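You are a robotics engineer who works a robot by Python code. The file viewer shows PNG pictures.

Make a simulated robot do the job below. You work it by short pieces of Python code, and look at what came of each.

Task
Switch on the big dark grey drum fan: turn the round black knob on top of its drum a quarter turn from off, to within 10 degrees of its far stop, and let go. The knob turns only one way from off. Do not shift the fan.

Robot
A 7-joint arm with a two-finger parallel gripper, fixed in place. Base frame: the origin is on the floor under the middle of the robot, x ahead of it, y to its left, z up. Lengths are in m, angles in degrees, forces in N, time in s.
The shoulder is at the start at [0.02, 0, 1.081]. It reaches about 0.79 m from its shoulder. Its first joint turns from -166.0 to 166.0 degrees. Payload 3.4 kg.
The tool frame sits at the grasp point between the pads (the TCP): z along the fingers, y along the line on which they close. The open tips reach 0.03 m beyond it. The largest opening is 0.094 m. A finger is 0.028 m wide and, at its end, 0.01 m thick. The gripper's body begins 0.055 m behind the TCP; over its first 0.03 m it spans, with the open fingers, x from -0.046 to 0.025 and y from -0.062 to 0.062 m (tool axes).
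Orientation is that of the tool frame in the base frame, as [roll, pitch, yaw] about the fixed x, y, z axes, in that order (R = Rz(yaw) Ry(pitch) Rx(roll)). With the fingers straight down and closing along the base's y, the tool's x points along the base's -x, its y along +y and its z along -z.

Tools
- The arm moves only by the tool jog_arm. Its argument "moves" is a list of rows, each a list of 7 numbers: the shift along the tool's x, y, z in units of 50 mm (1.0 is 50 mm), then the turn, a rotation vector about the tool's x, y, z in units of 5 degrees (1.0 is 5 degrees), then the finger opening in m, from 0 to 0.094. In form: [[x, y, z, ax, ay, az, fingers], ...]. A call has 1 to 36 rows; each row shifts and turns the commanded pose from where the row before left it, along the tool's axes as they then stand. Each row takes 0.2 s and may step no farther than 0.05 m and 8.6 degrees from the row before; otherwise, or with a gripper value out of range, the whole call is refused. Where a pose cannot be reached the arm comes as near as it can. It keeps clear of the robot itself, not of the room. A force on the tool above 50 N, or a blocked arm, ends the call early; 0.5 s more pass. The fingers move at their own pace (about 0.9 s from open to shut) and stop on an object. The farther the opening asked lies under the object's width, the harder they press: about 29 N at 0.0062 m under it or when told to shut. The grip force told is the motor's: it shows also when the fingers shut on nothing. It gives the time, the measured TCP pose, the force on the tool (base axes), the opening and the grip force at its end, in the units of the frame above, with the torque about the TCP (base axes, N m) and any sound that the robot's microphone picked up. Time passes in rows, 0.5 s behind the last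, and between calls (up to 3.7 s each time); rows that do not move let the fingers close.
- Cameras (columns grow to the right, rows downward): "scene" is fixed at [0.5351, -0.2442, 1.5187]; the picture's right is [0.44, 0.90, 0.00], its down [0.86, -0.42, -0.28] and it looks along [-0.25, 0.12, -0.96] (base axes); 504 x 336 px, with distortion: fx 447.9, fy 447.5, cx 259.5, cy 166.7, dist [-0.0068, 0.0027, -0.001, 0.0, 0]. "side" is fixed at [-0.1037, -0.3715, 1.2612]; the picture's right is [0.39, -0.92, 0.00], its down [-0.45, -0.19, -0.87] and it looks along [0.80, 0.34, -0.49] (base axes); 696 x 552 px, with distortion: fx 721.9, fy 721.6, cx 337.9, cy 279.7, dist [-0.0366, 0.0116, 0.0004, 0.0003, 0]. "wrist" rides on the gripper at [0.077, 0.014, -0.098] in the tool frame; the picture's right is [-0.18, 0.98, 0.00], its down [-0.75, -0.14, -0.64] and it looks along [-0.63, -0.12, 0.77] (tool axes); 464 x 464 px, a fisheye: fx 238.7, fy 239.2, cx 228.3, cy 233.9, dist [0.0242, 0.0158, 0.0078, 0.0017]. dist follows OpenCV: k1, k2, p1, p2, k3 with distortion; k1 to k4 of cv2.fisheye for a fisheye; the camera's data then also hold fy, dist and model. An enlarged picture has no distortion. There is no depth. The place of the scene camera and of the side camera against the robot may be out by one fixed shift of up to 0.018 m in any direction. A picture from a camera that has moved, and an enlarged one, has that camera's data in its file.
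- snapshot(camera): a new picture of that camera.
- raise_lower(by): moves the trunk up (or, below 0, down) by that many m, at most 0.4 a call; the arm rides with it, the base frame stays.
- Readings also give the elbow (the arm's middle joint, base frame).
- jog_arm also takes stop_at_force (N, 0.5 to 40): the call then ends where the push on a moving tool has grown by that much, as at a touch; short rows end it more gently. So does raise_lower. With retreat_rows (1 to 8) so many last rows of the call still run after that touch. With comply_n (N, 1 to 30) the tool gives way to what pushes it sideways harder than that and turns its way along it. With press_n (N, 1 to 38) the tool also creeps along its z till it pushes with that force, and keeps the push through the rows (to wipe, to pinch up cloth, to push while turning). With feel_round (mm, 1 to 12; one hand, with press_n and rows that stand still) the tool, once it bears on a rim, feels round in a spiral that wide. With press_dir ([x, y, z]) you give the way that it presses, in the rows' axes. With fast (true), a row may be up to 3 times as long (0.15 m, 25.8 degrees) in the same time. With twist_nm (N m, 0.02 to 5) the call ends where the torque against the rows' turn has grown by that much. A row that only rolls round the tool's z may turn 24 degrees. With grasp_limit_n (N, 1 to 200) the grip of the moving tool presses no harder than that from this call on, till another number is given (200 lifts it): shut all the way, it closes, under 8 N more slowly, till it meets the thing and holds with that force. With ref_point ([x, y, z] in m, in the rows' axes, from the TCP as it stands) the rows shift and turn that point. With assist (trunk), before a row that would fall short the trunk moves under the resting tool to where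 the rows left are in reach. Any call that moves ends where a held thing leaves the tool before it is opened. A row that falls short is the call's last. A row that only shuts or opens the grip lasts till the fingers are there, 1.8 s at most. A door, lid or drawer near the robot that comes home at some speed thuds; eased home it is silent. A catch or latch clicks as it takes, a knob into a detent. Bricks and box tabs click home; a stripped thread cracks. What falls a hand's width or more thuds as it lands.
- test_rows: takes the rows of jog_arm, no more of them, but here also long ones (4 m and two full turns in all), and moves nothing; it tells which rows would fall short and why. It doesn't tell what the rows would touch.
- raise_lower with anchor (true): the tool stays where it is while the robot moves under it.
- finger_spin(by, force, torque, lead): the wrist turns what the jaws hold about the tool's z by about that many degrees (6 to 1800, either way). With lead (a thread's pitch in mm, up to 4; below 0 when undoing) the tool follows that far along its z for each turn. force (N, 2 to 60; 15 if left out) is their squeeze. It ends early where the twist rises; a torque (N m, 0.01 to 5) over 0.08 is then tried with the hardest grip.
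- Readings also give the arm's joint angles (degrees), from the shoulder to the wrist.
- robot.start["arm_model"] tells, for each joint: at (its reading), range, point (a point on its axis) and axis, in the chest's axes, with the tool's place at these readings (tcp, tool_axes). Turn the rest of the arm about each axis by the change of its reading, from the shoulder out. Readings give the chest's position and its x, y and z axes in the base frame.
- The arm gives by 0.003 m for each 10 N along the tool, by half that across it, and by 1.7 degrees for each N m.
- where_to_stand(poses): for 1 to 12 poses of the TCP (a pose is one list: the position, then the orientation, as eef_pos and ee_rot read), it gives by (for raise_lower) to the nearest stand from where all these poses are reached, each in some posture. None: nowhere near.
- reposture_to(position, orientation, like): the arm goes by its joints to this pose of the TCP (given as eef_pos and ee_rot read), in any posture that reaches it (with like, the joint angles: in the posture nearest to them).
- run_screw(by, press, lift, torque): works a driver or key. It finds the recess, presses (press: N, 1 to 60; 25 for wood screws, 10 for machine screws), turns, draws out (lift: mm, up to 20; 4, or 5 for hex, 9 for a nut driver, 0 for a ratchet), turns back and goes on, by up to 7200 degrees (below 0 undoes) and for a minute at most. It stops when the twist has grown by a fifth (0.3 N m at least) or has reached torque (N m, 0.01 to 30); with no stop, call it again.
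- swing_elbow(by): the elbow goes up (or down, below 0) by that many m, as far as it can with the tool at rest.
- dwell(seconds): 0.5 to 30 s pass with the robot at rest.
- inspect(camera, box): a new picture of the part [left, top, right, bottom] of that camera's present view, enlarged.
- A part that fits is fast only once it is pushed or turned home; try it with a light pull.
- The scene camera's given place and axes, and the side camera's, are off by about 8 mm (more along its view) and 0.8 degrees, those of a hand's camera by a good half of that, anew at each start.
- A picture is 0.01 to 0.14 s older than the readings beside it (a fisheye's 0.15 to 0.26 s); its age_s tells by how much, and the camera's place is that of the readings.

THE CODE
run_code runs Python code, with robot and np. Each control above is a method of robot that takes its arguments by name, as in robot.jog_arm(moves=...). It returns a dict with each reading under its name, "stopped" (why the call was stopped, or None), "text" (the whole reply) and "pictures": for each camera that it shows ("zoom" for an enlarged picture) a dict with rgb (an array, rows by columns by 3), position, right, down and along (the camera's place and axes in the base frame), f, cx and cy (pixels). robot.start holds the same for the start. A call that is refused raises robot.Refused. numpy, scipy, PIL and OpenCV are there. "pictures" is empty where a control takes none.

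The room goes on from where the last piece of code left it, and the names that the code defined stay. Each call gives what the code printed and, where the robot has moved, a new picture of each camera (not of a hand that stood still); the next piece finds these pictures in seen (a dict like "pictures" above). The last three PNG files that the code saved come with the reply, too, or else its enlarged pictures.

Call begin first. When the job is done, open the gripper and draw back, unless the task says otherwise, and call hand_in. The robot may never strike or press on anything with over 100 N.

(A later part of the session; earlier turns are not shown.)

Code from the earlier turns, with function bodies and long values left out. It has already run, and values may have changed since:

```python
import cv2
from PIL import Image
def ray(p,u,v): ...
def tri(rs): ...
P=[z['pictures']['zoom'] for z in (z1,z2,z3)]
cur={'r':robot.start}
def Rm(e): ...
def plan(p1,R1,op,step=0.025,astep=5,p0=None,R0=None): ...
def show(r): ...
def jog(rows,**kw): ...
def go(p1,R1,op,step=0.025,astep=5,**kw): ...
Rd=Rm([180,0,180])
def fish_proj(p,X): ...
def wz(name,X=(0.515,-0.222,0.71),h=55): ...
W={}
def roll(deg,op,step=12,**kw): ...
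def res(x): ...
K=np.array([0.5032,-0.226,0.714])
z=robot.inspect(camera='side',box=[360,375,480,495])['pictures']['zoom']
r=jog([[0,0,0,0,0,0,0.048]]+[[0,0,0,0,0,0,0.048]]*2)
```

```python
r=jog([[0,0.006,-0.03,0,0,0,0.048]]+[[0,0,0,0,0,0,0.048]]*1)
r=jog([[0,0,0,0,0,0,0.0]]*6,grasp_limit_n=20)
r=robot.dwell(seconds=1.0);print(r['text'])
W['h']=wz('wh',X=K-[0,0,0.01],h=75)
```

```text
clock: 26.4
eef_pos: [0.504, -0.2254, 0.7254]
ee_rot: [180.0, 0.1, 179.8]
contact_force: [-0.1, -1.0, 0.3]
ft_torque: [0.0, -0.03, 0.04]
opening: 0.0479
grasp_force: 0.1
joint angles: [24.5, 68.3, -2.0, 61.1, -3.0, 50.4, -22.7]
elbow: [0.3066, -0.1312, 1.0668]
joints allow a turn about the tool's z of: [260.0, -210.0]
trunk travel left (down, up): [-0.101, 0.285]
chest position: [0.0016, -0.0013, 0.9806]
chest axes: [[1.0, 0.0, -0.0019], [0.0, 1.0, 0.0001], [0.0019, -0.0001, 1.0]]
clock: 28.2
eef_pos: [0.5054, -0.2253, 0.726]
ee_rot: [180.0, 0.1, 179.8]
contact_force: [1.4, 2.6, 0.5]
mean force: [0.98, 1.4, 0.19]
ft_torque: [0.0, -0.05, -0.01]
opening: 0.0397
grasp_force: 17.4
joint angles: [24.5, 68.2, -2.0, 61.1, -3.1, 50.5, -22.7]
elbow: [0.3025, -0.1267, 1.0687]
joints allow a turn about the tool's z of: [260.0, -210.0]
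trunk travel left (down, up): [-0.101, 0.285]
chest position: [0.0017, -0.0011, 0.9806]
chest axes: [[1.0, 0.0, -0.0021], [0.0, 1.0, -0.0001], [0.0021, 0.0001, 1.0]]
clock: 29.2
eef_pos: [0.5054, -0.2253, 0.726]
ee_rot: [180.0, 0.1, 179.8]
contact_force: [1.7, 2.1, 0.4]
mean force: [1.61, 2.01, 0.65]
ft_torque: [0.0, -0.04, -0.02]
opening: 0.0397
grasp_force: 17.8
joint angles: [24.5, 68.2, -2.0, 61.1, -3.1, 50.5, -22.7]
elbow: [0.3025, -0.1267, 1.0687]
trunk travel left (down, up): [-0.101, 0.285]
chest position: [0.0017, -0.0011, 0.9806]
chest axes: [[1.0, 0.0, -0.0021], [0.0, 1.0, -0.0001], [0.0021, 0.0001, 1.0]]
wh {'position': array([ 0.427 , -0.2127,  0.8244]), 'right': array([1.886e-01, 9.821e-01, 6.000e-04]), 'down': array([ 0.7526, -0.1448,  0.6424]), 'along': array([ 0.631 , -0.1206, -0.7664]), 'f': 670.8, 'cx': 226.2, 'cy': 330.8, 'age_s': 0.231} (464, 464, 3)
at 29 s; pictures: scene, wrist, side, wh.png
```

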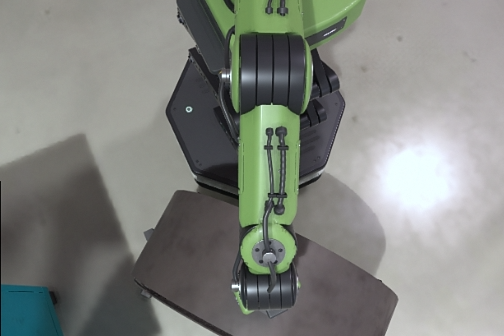

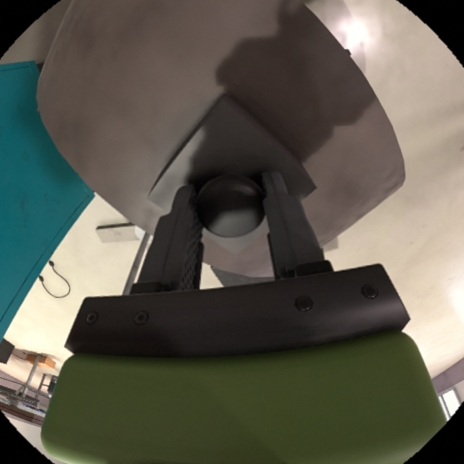

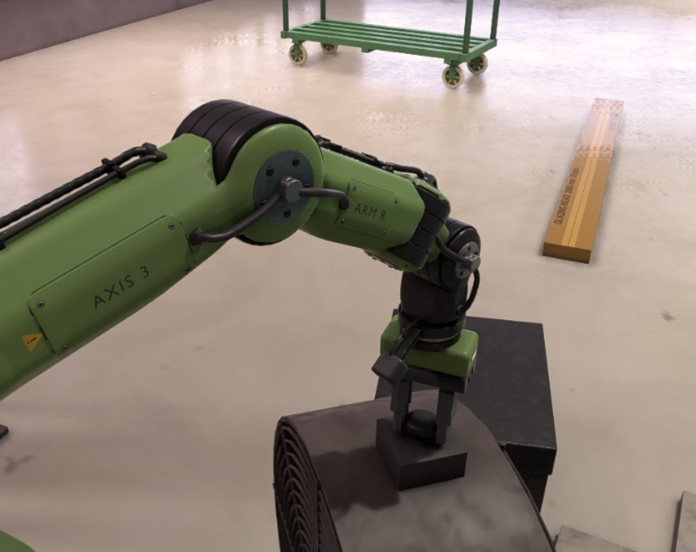

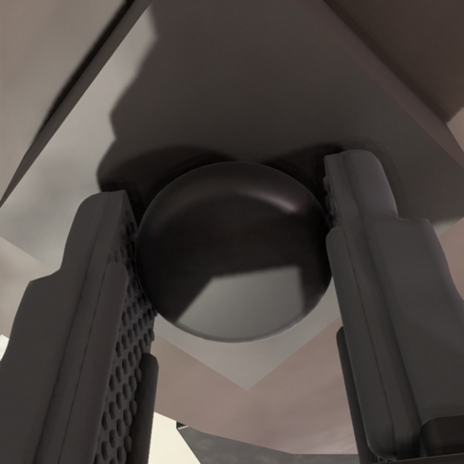

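```python
def brief(r,tag=''):
    extra=[l for l in r['text'].split('\n') if not any(l.startswith(s) for s in ('clock','eef_pos','ee_rot','contact_force','mean force','ft_torque','opening','grasp_force','joint','elbow','trunk','chest'))]
    print(tag,'t',r['clock'],r['eef_pos'],r['ee_rot'],'F',r['contact_force'],'T',r['ft_torque'],'op',r['opening'],r['grasp_force'],extra)
def turn(deg,step=1.0,tw=0.2,op=0.0):
    n=int(np.ceil(abs(deg)/step))
    r=robot.jog_arm(moves=[[0,0,0,0,0,deg/n/5,op]]*n,twist_nm=tw);cur['r']=r;brief(r,f'turn {deg}');return r
for i in range(3):
    r=turn(3,1.0,0.2)
    if r['stopped'] or abs(r['ft_torque'][2])>0.2: break
```

```text
turn 3 t 30.1 [0.5054, -0.2254, 0.726] [-180.0, 0.2, 176.9] F [1.6, 1.8, 0.6] T [-0.02, -0.06, 0.06] op 0.0397 16.9 []
turn 3 t 30.9 [0.5054, -0.2254, 0.726] [179.9, 0.1, 174.1] F [1.0, 2.3, 0.0] T [-0.01, -0.01, 0.08] op 0.0397 17.6 []
turn 3 t 31.7 [0.5054, -0.2255, 0.726] [-180.0, 0.1, 170.8] F [1.7, 2.0, 0.2] T [-0.01, -0.01, 0.03] op 0.0397 17.3 []
at 32 s; pictures: scene, wrist, side
```

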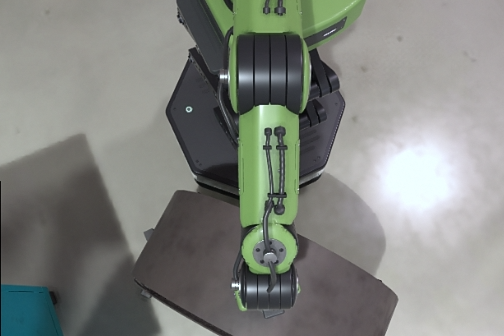

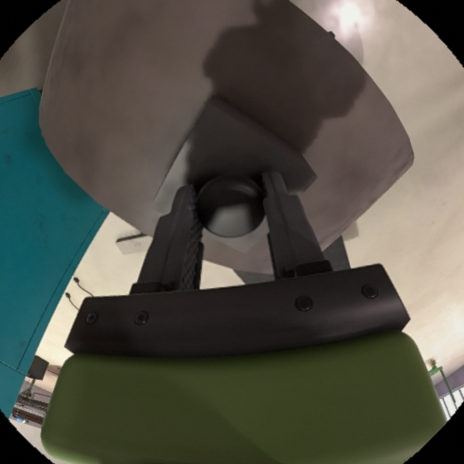

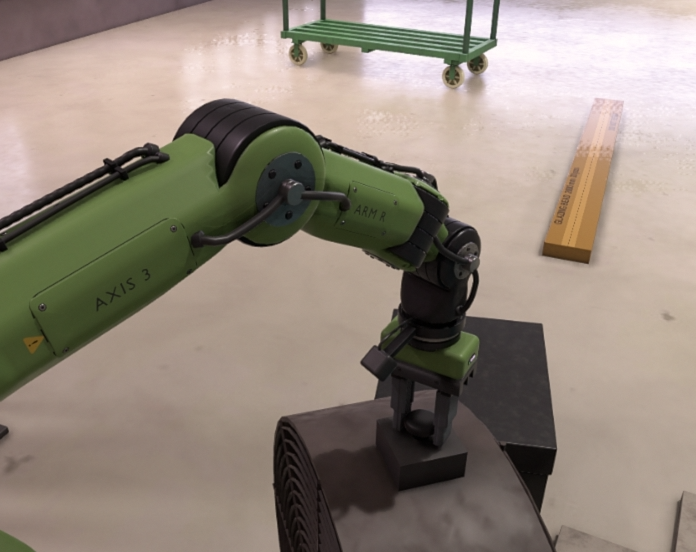

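```python
for i in range(11):
    r=turn(6,1.5,0.2)
    if r['stopped'] or abs(r['ft_torque'][2])>0.2 or np.linalg.norm(r['contact_force'])>8: break
```

```text
turn 6 t 32.9 [0.5054, -0.2255, 0.726] [179.9, 0.0, 164.9] F [0.6, 2.7, 0.7] T [0.05, 0.02, 0.03] op 0.0397 17.3 []
turn 6 t 33.9 [0.5053, -0.2256, 0.726] [-180.0, 0.0, 159.1] F [-0.4, 3.9, 0.9] T [0.02, 0.01, 0.01] op 0.0397 17.7 []
turn 6 t 34.9 [0.5054, -0.2257, 0.726] [180.0, -0.2, 153.1] F [-0.4, 3.8, 0.8] T [0.04, -0.04, 0.03] op 0.0397 17.5 []
turn 6 t 35.9 [0.5054, -0.2258, 0.726] [-180.0, -0.2, 146.9] F [0.0, 3.8, 0.7] T [0.04, -0.02, 0.03] op 0.0397 17.7 []
turn 6 t 36.9 [0.5048, -0.2257, 0.7269] [-179.9, -0.2, 140.9] F [-0.1, 2.9, 0.1] T [-0.02, -0.01, 0.02] op 0.0397 17.5 []
turn 6 t 37.9 [0.5047, -0.2257, 0.7269] [180.0, -0.2, 135.0] F [0.1, 2.1, 1.2] T [0.07, 0.04, 0.05] op 0.0397 17.4 []
turn 6 t 39.2 [0.5047, -0.2258, 0.7269] [-179.9, -0.2, 128.8] F [-1.5, 2.1, 0.4] T [0.07, -0.03, 0.03] op 0.0397 17.3 []
turn 6 t 40.2 [0.5046, -0.2258, 0.7269] [180.0, 0.0, 123.1] F [-1.0, 3.5, 0.8] T [-0.01, 0.05, 0.0] op 0.0397 17.8 []
turn 6 t 41.5 [0.5045, -0.2259, 0.7269] [179.9, -0.1, 116.5] F [-2.2, 2.6, 0.7] T [0.05, -0.05, 0.02] op 0.0397 17.7 []
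turn 6 t 42.6 [0.5045, -0.226, 0.7269] [-180.0, -0.4, 110.9] F [-1.0, 2.9, -0.1] T [0.03, -0.1, 0.05] op 0.0397 17.8 []
turn 6 t 43.7 [0.5044, -0.226, 0.7269] [-179.9, -0.2, 105.0] F [-1.9, 1.1, 0.6] T [-0.01, -0.11, 0.06] op 0.0397 17.4 []
at 44 s; pictures: scene, wrist, side
```

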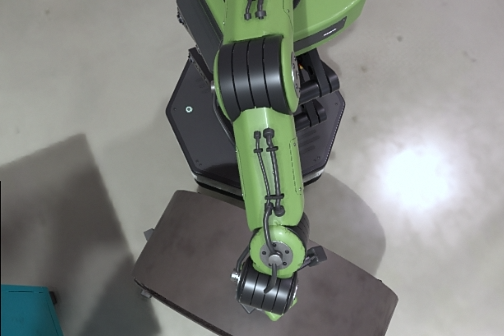

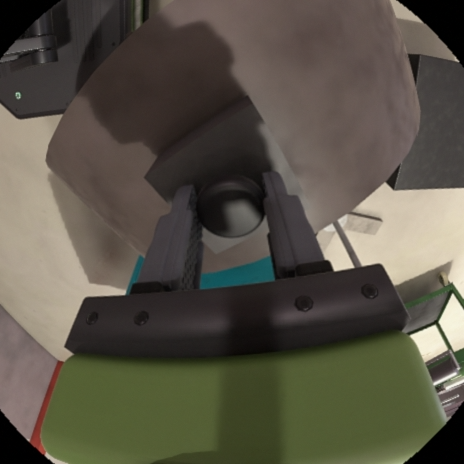

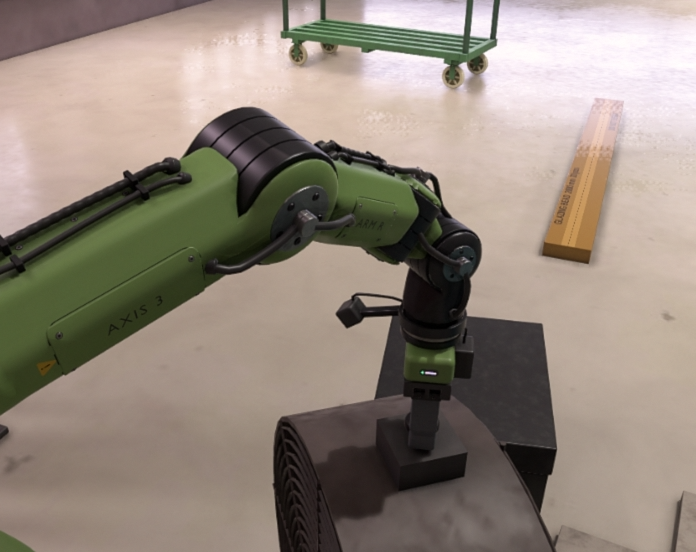

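```python
for i in range(12):
    r=turn(2,1.0,0.15)
    if r['stopped'] or abs(r['ft_torque'][2])>0.16 or np.linalg.norm(r['contact_force'])>8: break
r=robot.dwell(seconds=0.5);brief(r)
```

```text
turn 2 t 46.8 [0.5043, -0.2259, 0.7269] [-179.9, 0.0, 103.0] F [0.0, -0.9, 1.0] T [0.01, -0.03, 0.02] op 0.0397 17.5 []
turn 2 t 47.6 [0.5043, -0.2259, 0.7269] [-179.9, 0.1, 100.8] F [-0.3, -0.4, 0.1] T [0.01, 0.0, 0.03] op 0.0397 17.4 []
turn 2 t 48.3 [0.5043, -0.2259, 0.7269] [-179.8, 0.1, 99.0] F [-1.2, -1.9, 0.9] T [-0.04, 0.04, 0.04] op 0.0397 16.9 []
turn 2 t 49.1 [0.5043, -0.2259, 0.7269] [-179.9, 0.0, 96.8] F [-0.4, -1.8, 2.9] T [0.02, -0.04, 0.04] op 0.0397 17.1 []
turn 2 t 49.8 [0.5043, -0.2259, 0.7269] [-179.9, 0.0, 95.1] F [-3.1, 0.4, 1.9] T [-0.02, -0.05, 0.05] op 0.0397 17.1 []
turn 2 t 50.5 [0.5038, -0.2255, 0.725] [-179.8, 0.0, 93.3] F [-0.6, -0.6, 0.7] T [0.03, -0.03, 0.06] op 0.0397 18.0 []
turn 2 t 51.8 [0.5038, -0.2255, 0.725] [-179.9, 0.1, 90.7] F [0.0, -0.5, 0.1] T [-0.03, -0.06, 0.02] op 0.0397 17.3 []
turn 2 t 53.0 [0.5038, -0.2255, 0.725] [-179.9, 0.0, 89.6] F [-1.4, -0.7, 0.0] T [0.01, -0.04, 0.02] op 0.0397 17.1 ['stopped in row 2: the torque grew by the amount asked; the commanded pose is now the measured one']
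 t 53.6 [0.5038, -0.2255, 0.725] [-179.9, 0.0, 89.6] F [-0.6, -0.8, 0.2] T [0.01, -0.05, -0.02] op 0.0397 17.4 []
at 54 s; pictures: scene, wrist, side
```

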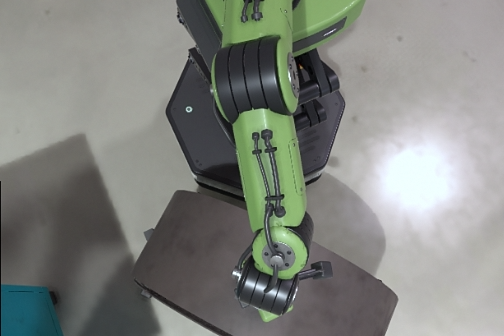

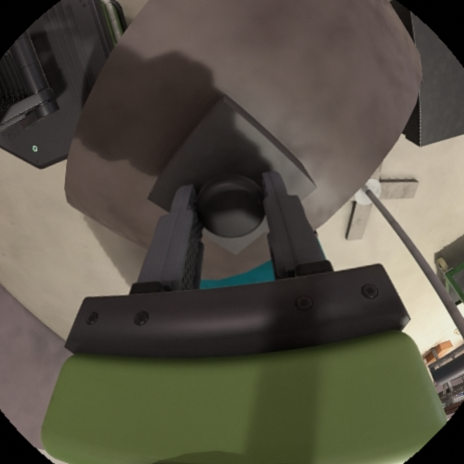

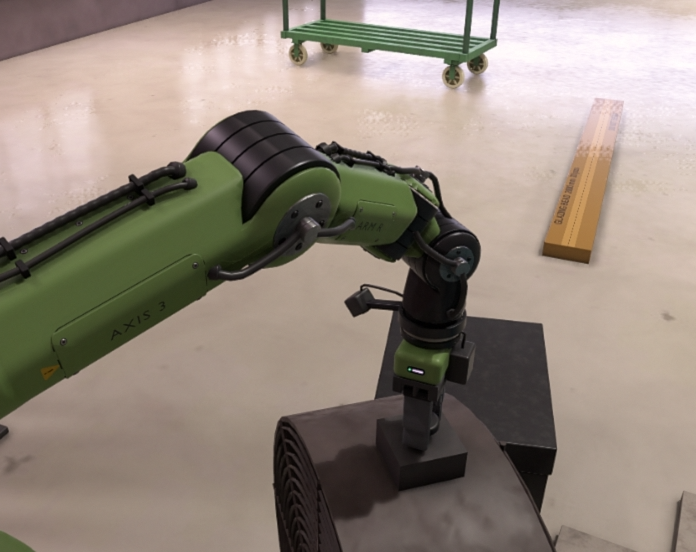

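```python
r=turn(3,0.5,0.15)
r=robot.dwell(seconds=0.5);brief(r)
```

```text
turn 3 t 56.6 [0.5038, -0.2255, 0.725] [-179.9, 0.0, 89.6] F [-0.2, 0.4, 0.1] T [-0.01, -0.08, 0.02] op 0.0397 18.0 ['stopped in row 3: the torque grew by the amount asked; the commanded pose is now the measured one']
 t 57.2 [0.5038, -0.2255, 0.725] [-179.9, 0.0, 89.6] F [-0.7, -0.1, 0.3] T [0.0, -0.12, 0.03] op 0.0397 17.2 []
at 57 s; pictures: scene, wrist, side
```

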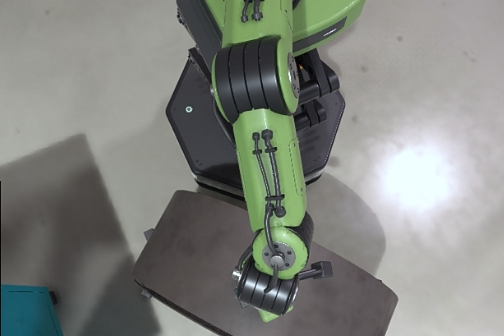

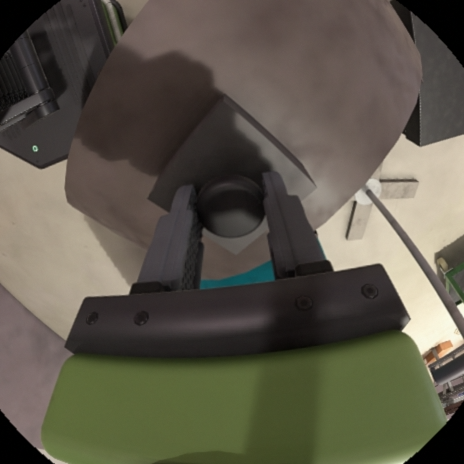

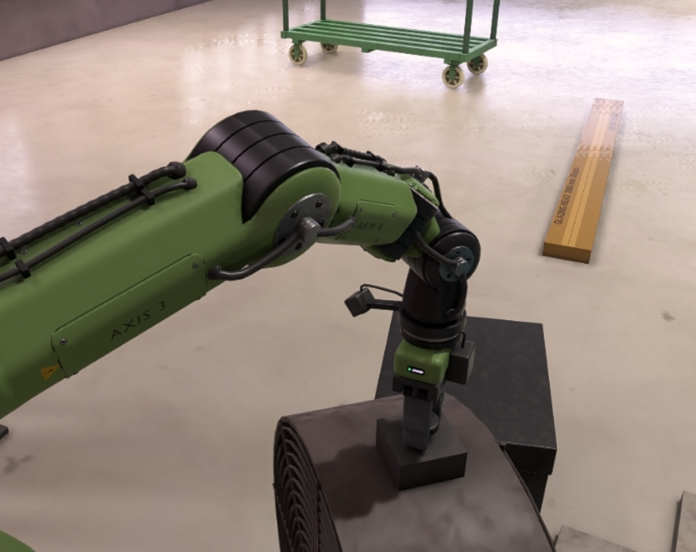

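```python
r=jog([[0,0,0,0,0,0,0.065]]*4,grasp_limit_n=200)
assert r['opening']>0.06
r=jog([[0,0,-0.2,0,0,0,0.065]]*4+[[0,0,-0.4,0,0,0,0.094]]*6)
```

```text
clock: 61.0
eef_pos: [0.5038, -0.2252, 0.7247]
ee_rot: [-179.8, 0.0, 89.6]
contact_force: [0.3, -0.8, 0.1]
mean force: [0.23, -0.27, 0.3]
ft_torque: [-0.02, 0.03, -0.01]
opening: 0.0646
grasp_force: 0.1
joint angles: [29.5, 70.3, 19.0, 57.6, 28.4, 49.6, 45.2]
elbow: [0.2968, -0.1449, 1.0596]
joints allow a turn about the tool's z of: [170.0, -300.0]
trunk travel left (down, up): [-0.101, 0.285]
chest position: [0.0016, -0.0014, 0.9806]
chest axes: [[1.0, 0.0, -0.0019], [0.0, 1.0, 0.0002], [0.0019, -0.0002, 1.0]]
clock: 64.2
eef_pos: [0.5043, -0.228, 0.8838]
ee_rot: [-179.8, 0.0, 89.6]
contact_force: [-0.5, 0.1, -0.8]
ft_torque: [0.0, 0.01, 0.0]
opening: 0.0935
grasp_force: 0.1
joint angles: [25.6, 56.1, 11.0, 50.8, 30.2, 71.4, 42.2]
elbow: [0.2789, -0.1161, 1.1356]
joints allow a turn about the tool's z of: [160.0, -290.0]
trunk travel left (down, up): [-0.101, 0.285]
chest position: [0.0016, -0.0013, 0.9806]
chest axes: [[1.0, 0.0, -0.0019], [0.0, 1.0, 0.0001], [0.0019, -0.0001, 1.0]]
at 64 s; pictures: scene, wrist, side
```

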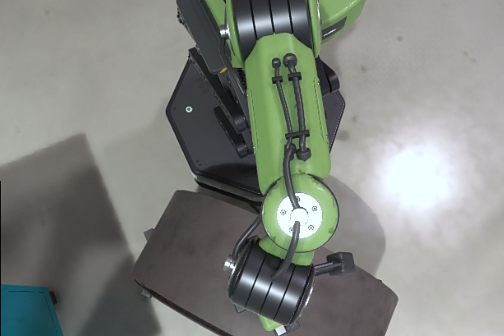

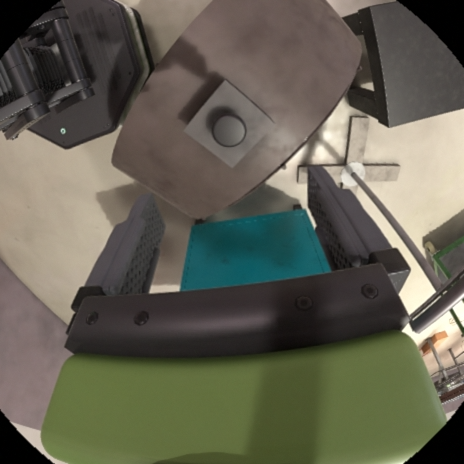

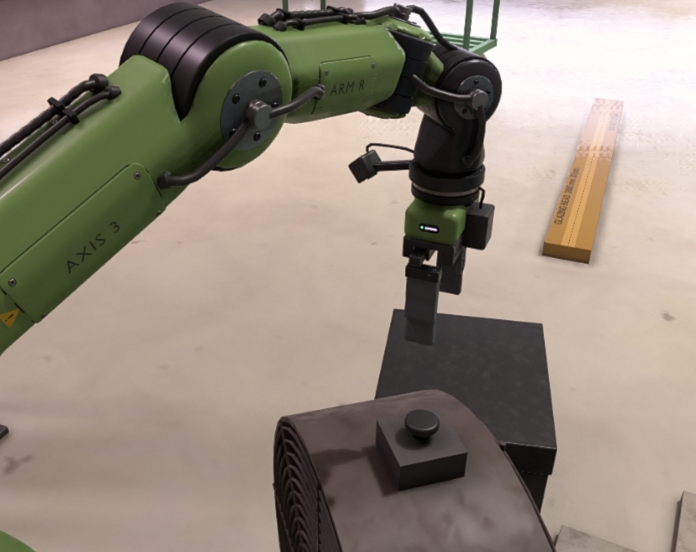

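```python
r=go([0.40,-0.22,0.93],Rd,0.094)
r=robot.dwell(seconds=2);brief(r)
za=robot.inspect(camera='side',box=[360,385,480,505])['pictures']['zoom']
zb=robot.inspect(camera='scene',box=[220,240,310,330])['pictures']['zoom']
for a,b in ((za,P[1]),(zb,P[0])):
    g=lambda p:cv2.cvtColor(p['rgb'],cv2.COLOR_RGB2GRAY).astype(np.float32)
    print(cv2.phaseCorrelate(g(a),g(b)))
Image.fromarray(np.hstack([P[1]['rgb'],za['rgb']])).save('c1.png')
Image.fromarray(np.hstack([P[0]['rgb'],zb['rgb']])).save('c2.png')
```

```text
clock: 70.4
eef_pos: [0.3989, -0.217, 0.9296]
ee_rot: [-179.8, 0.4, 179.9]
contact_force: [-1.1, 0.2, -0.5]
ft_torque: [0.04, 0.01, 0.0]
opening: 0.0935
grasp_force: 0.0
joint angles: [29.7, 31.3, -0.5, 89.5, -0.7, 58.8, -29.5]
elbow: [0.1918, -0.0992, 1.2386]
joints allow a turn about the tool's z of: [240.0, -180.0]
trunk travel left (down, up): [-0.101, 0.285]
chest position: [0.001, -0.0012, 0.9806]
chest axes: [[1.0, 0.0, -0.0014], [0.0, 1.0, 0.0], [0.0014, 0.0, 1.0]]
 t 72.5 [0.3989, -0.2171, 0.9297] [-179.8, 0.2, 179.7] F [0.3, 0.6, 0.9] T [0.02, 0.01, -0.03] op 0.0935 0.0 []
((-0.009119109506514178, -0.006057449127581549), 0.9953020072277682)
((0.02548641771065263, -0.018636899476263125), 0.9531810199220975)
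at 73 s; pictures: scene, wrist, side, c1.png, c2.png
```

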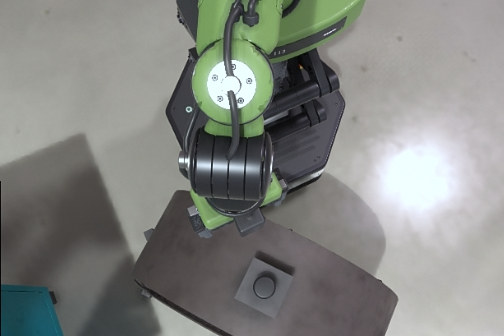

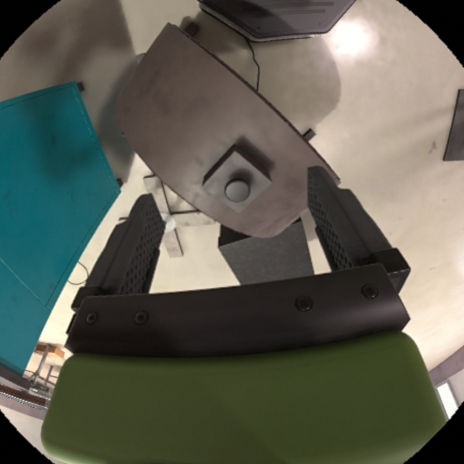

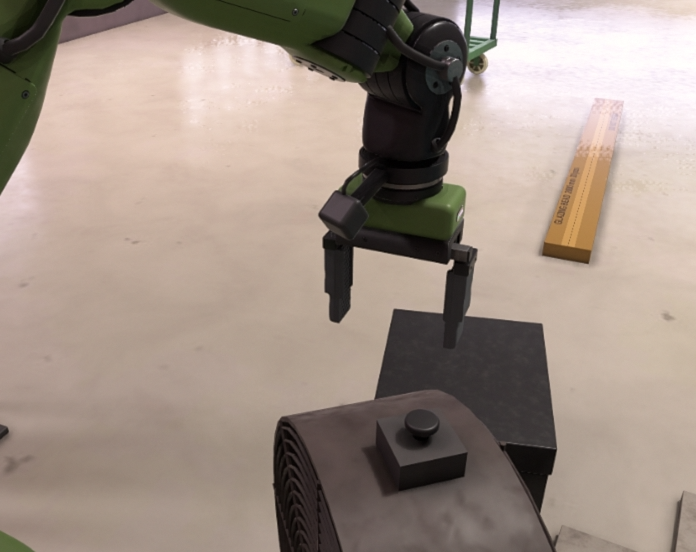

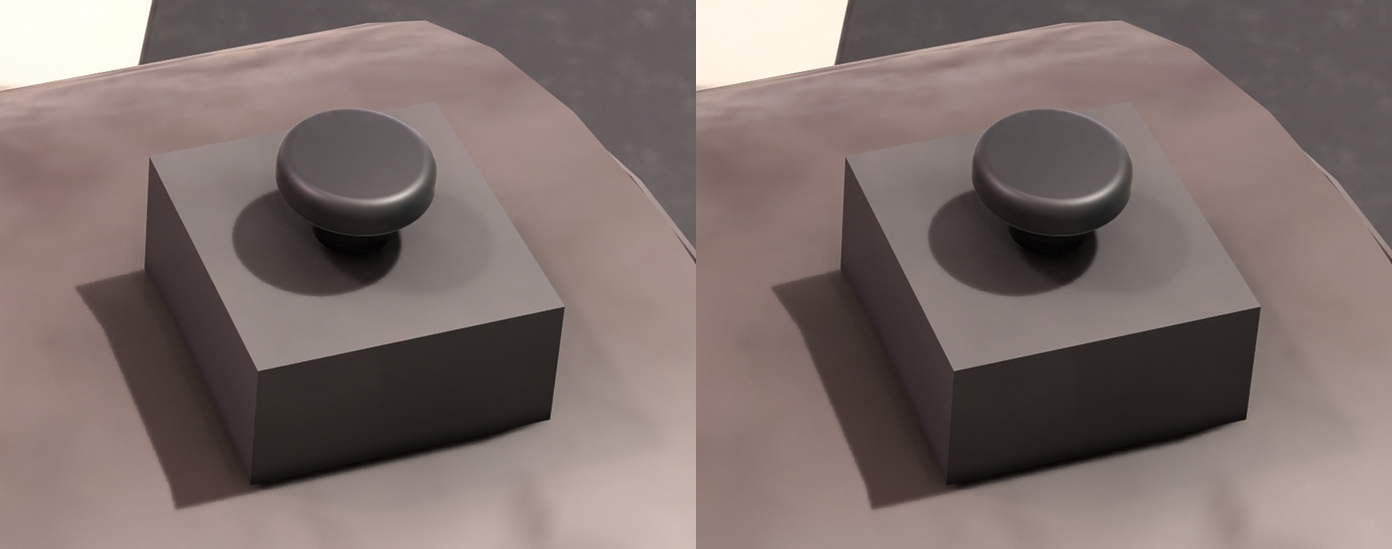

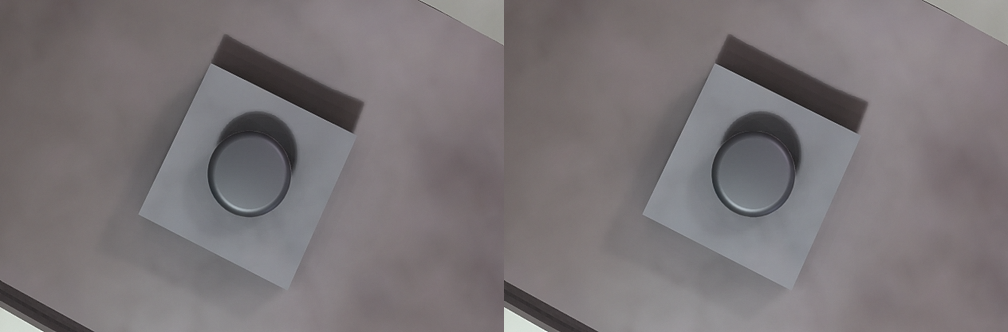

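Request:
hand_in()

```text
Handed in.
```

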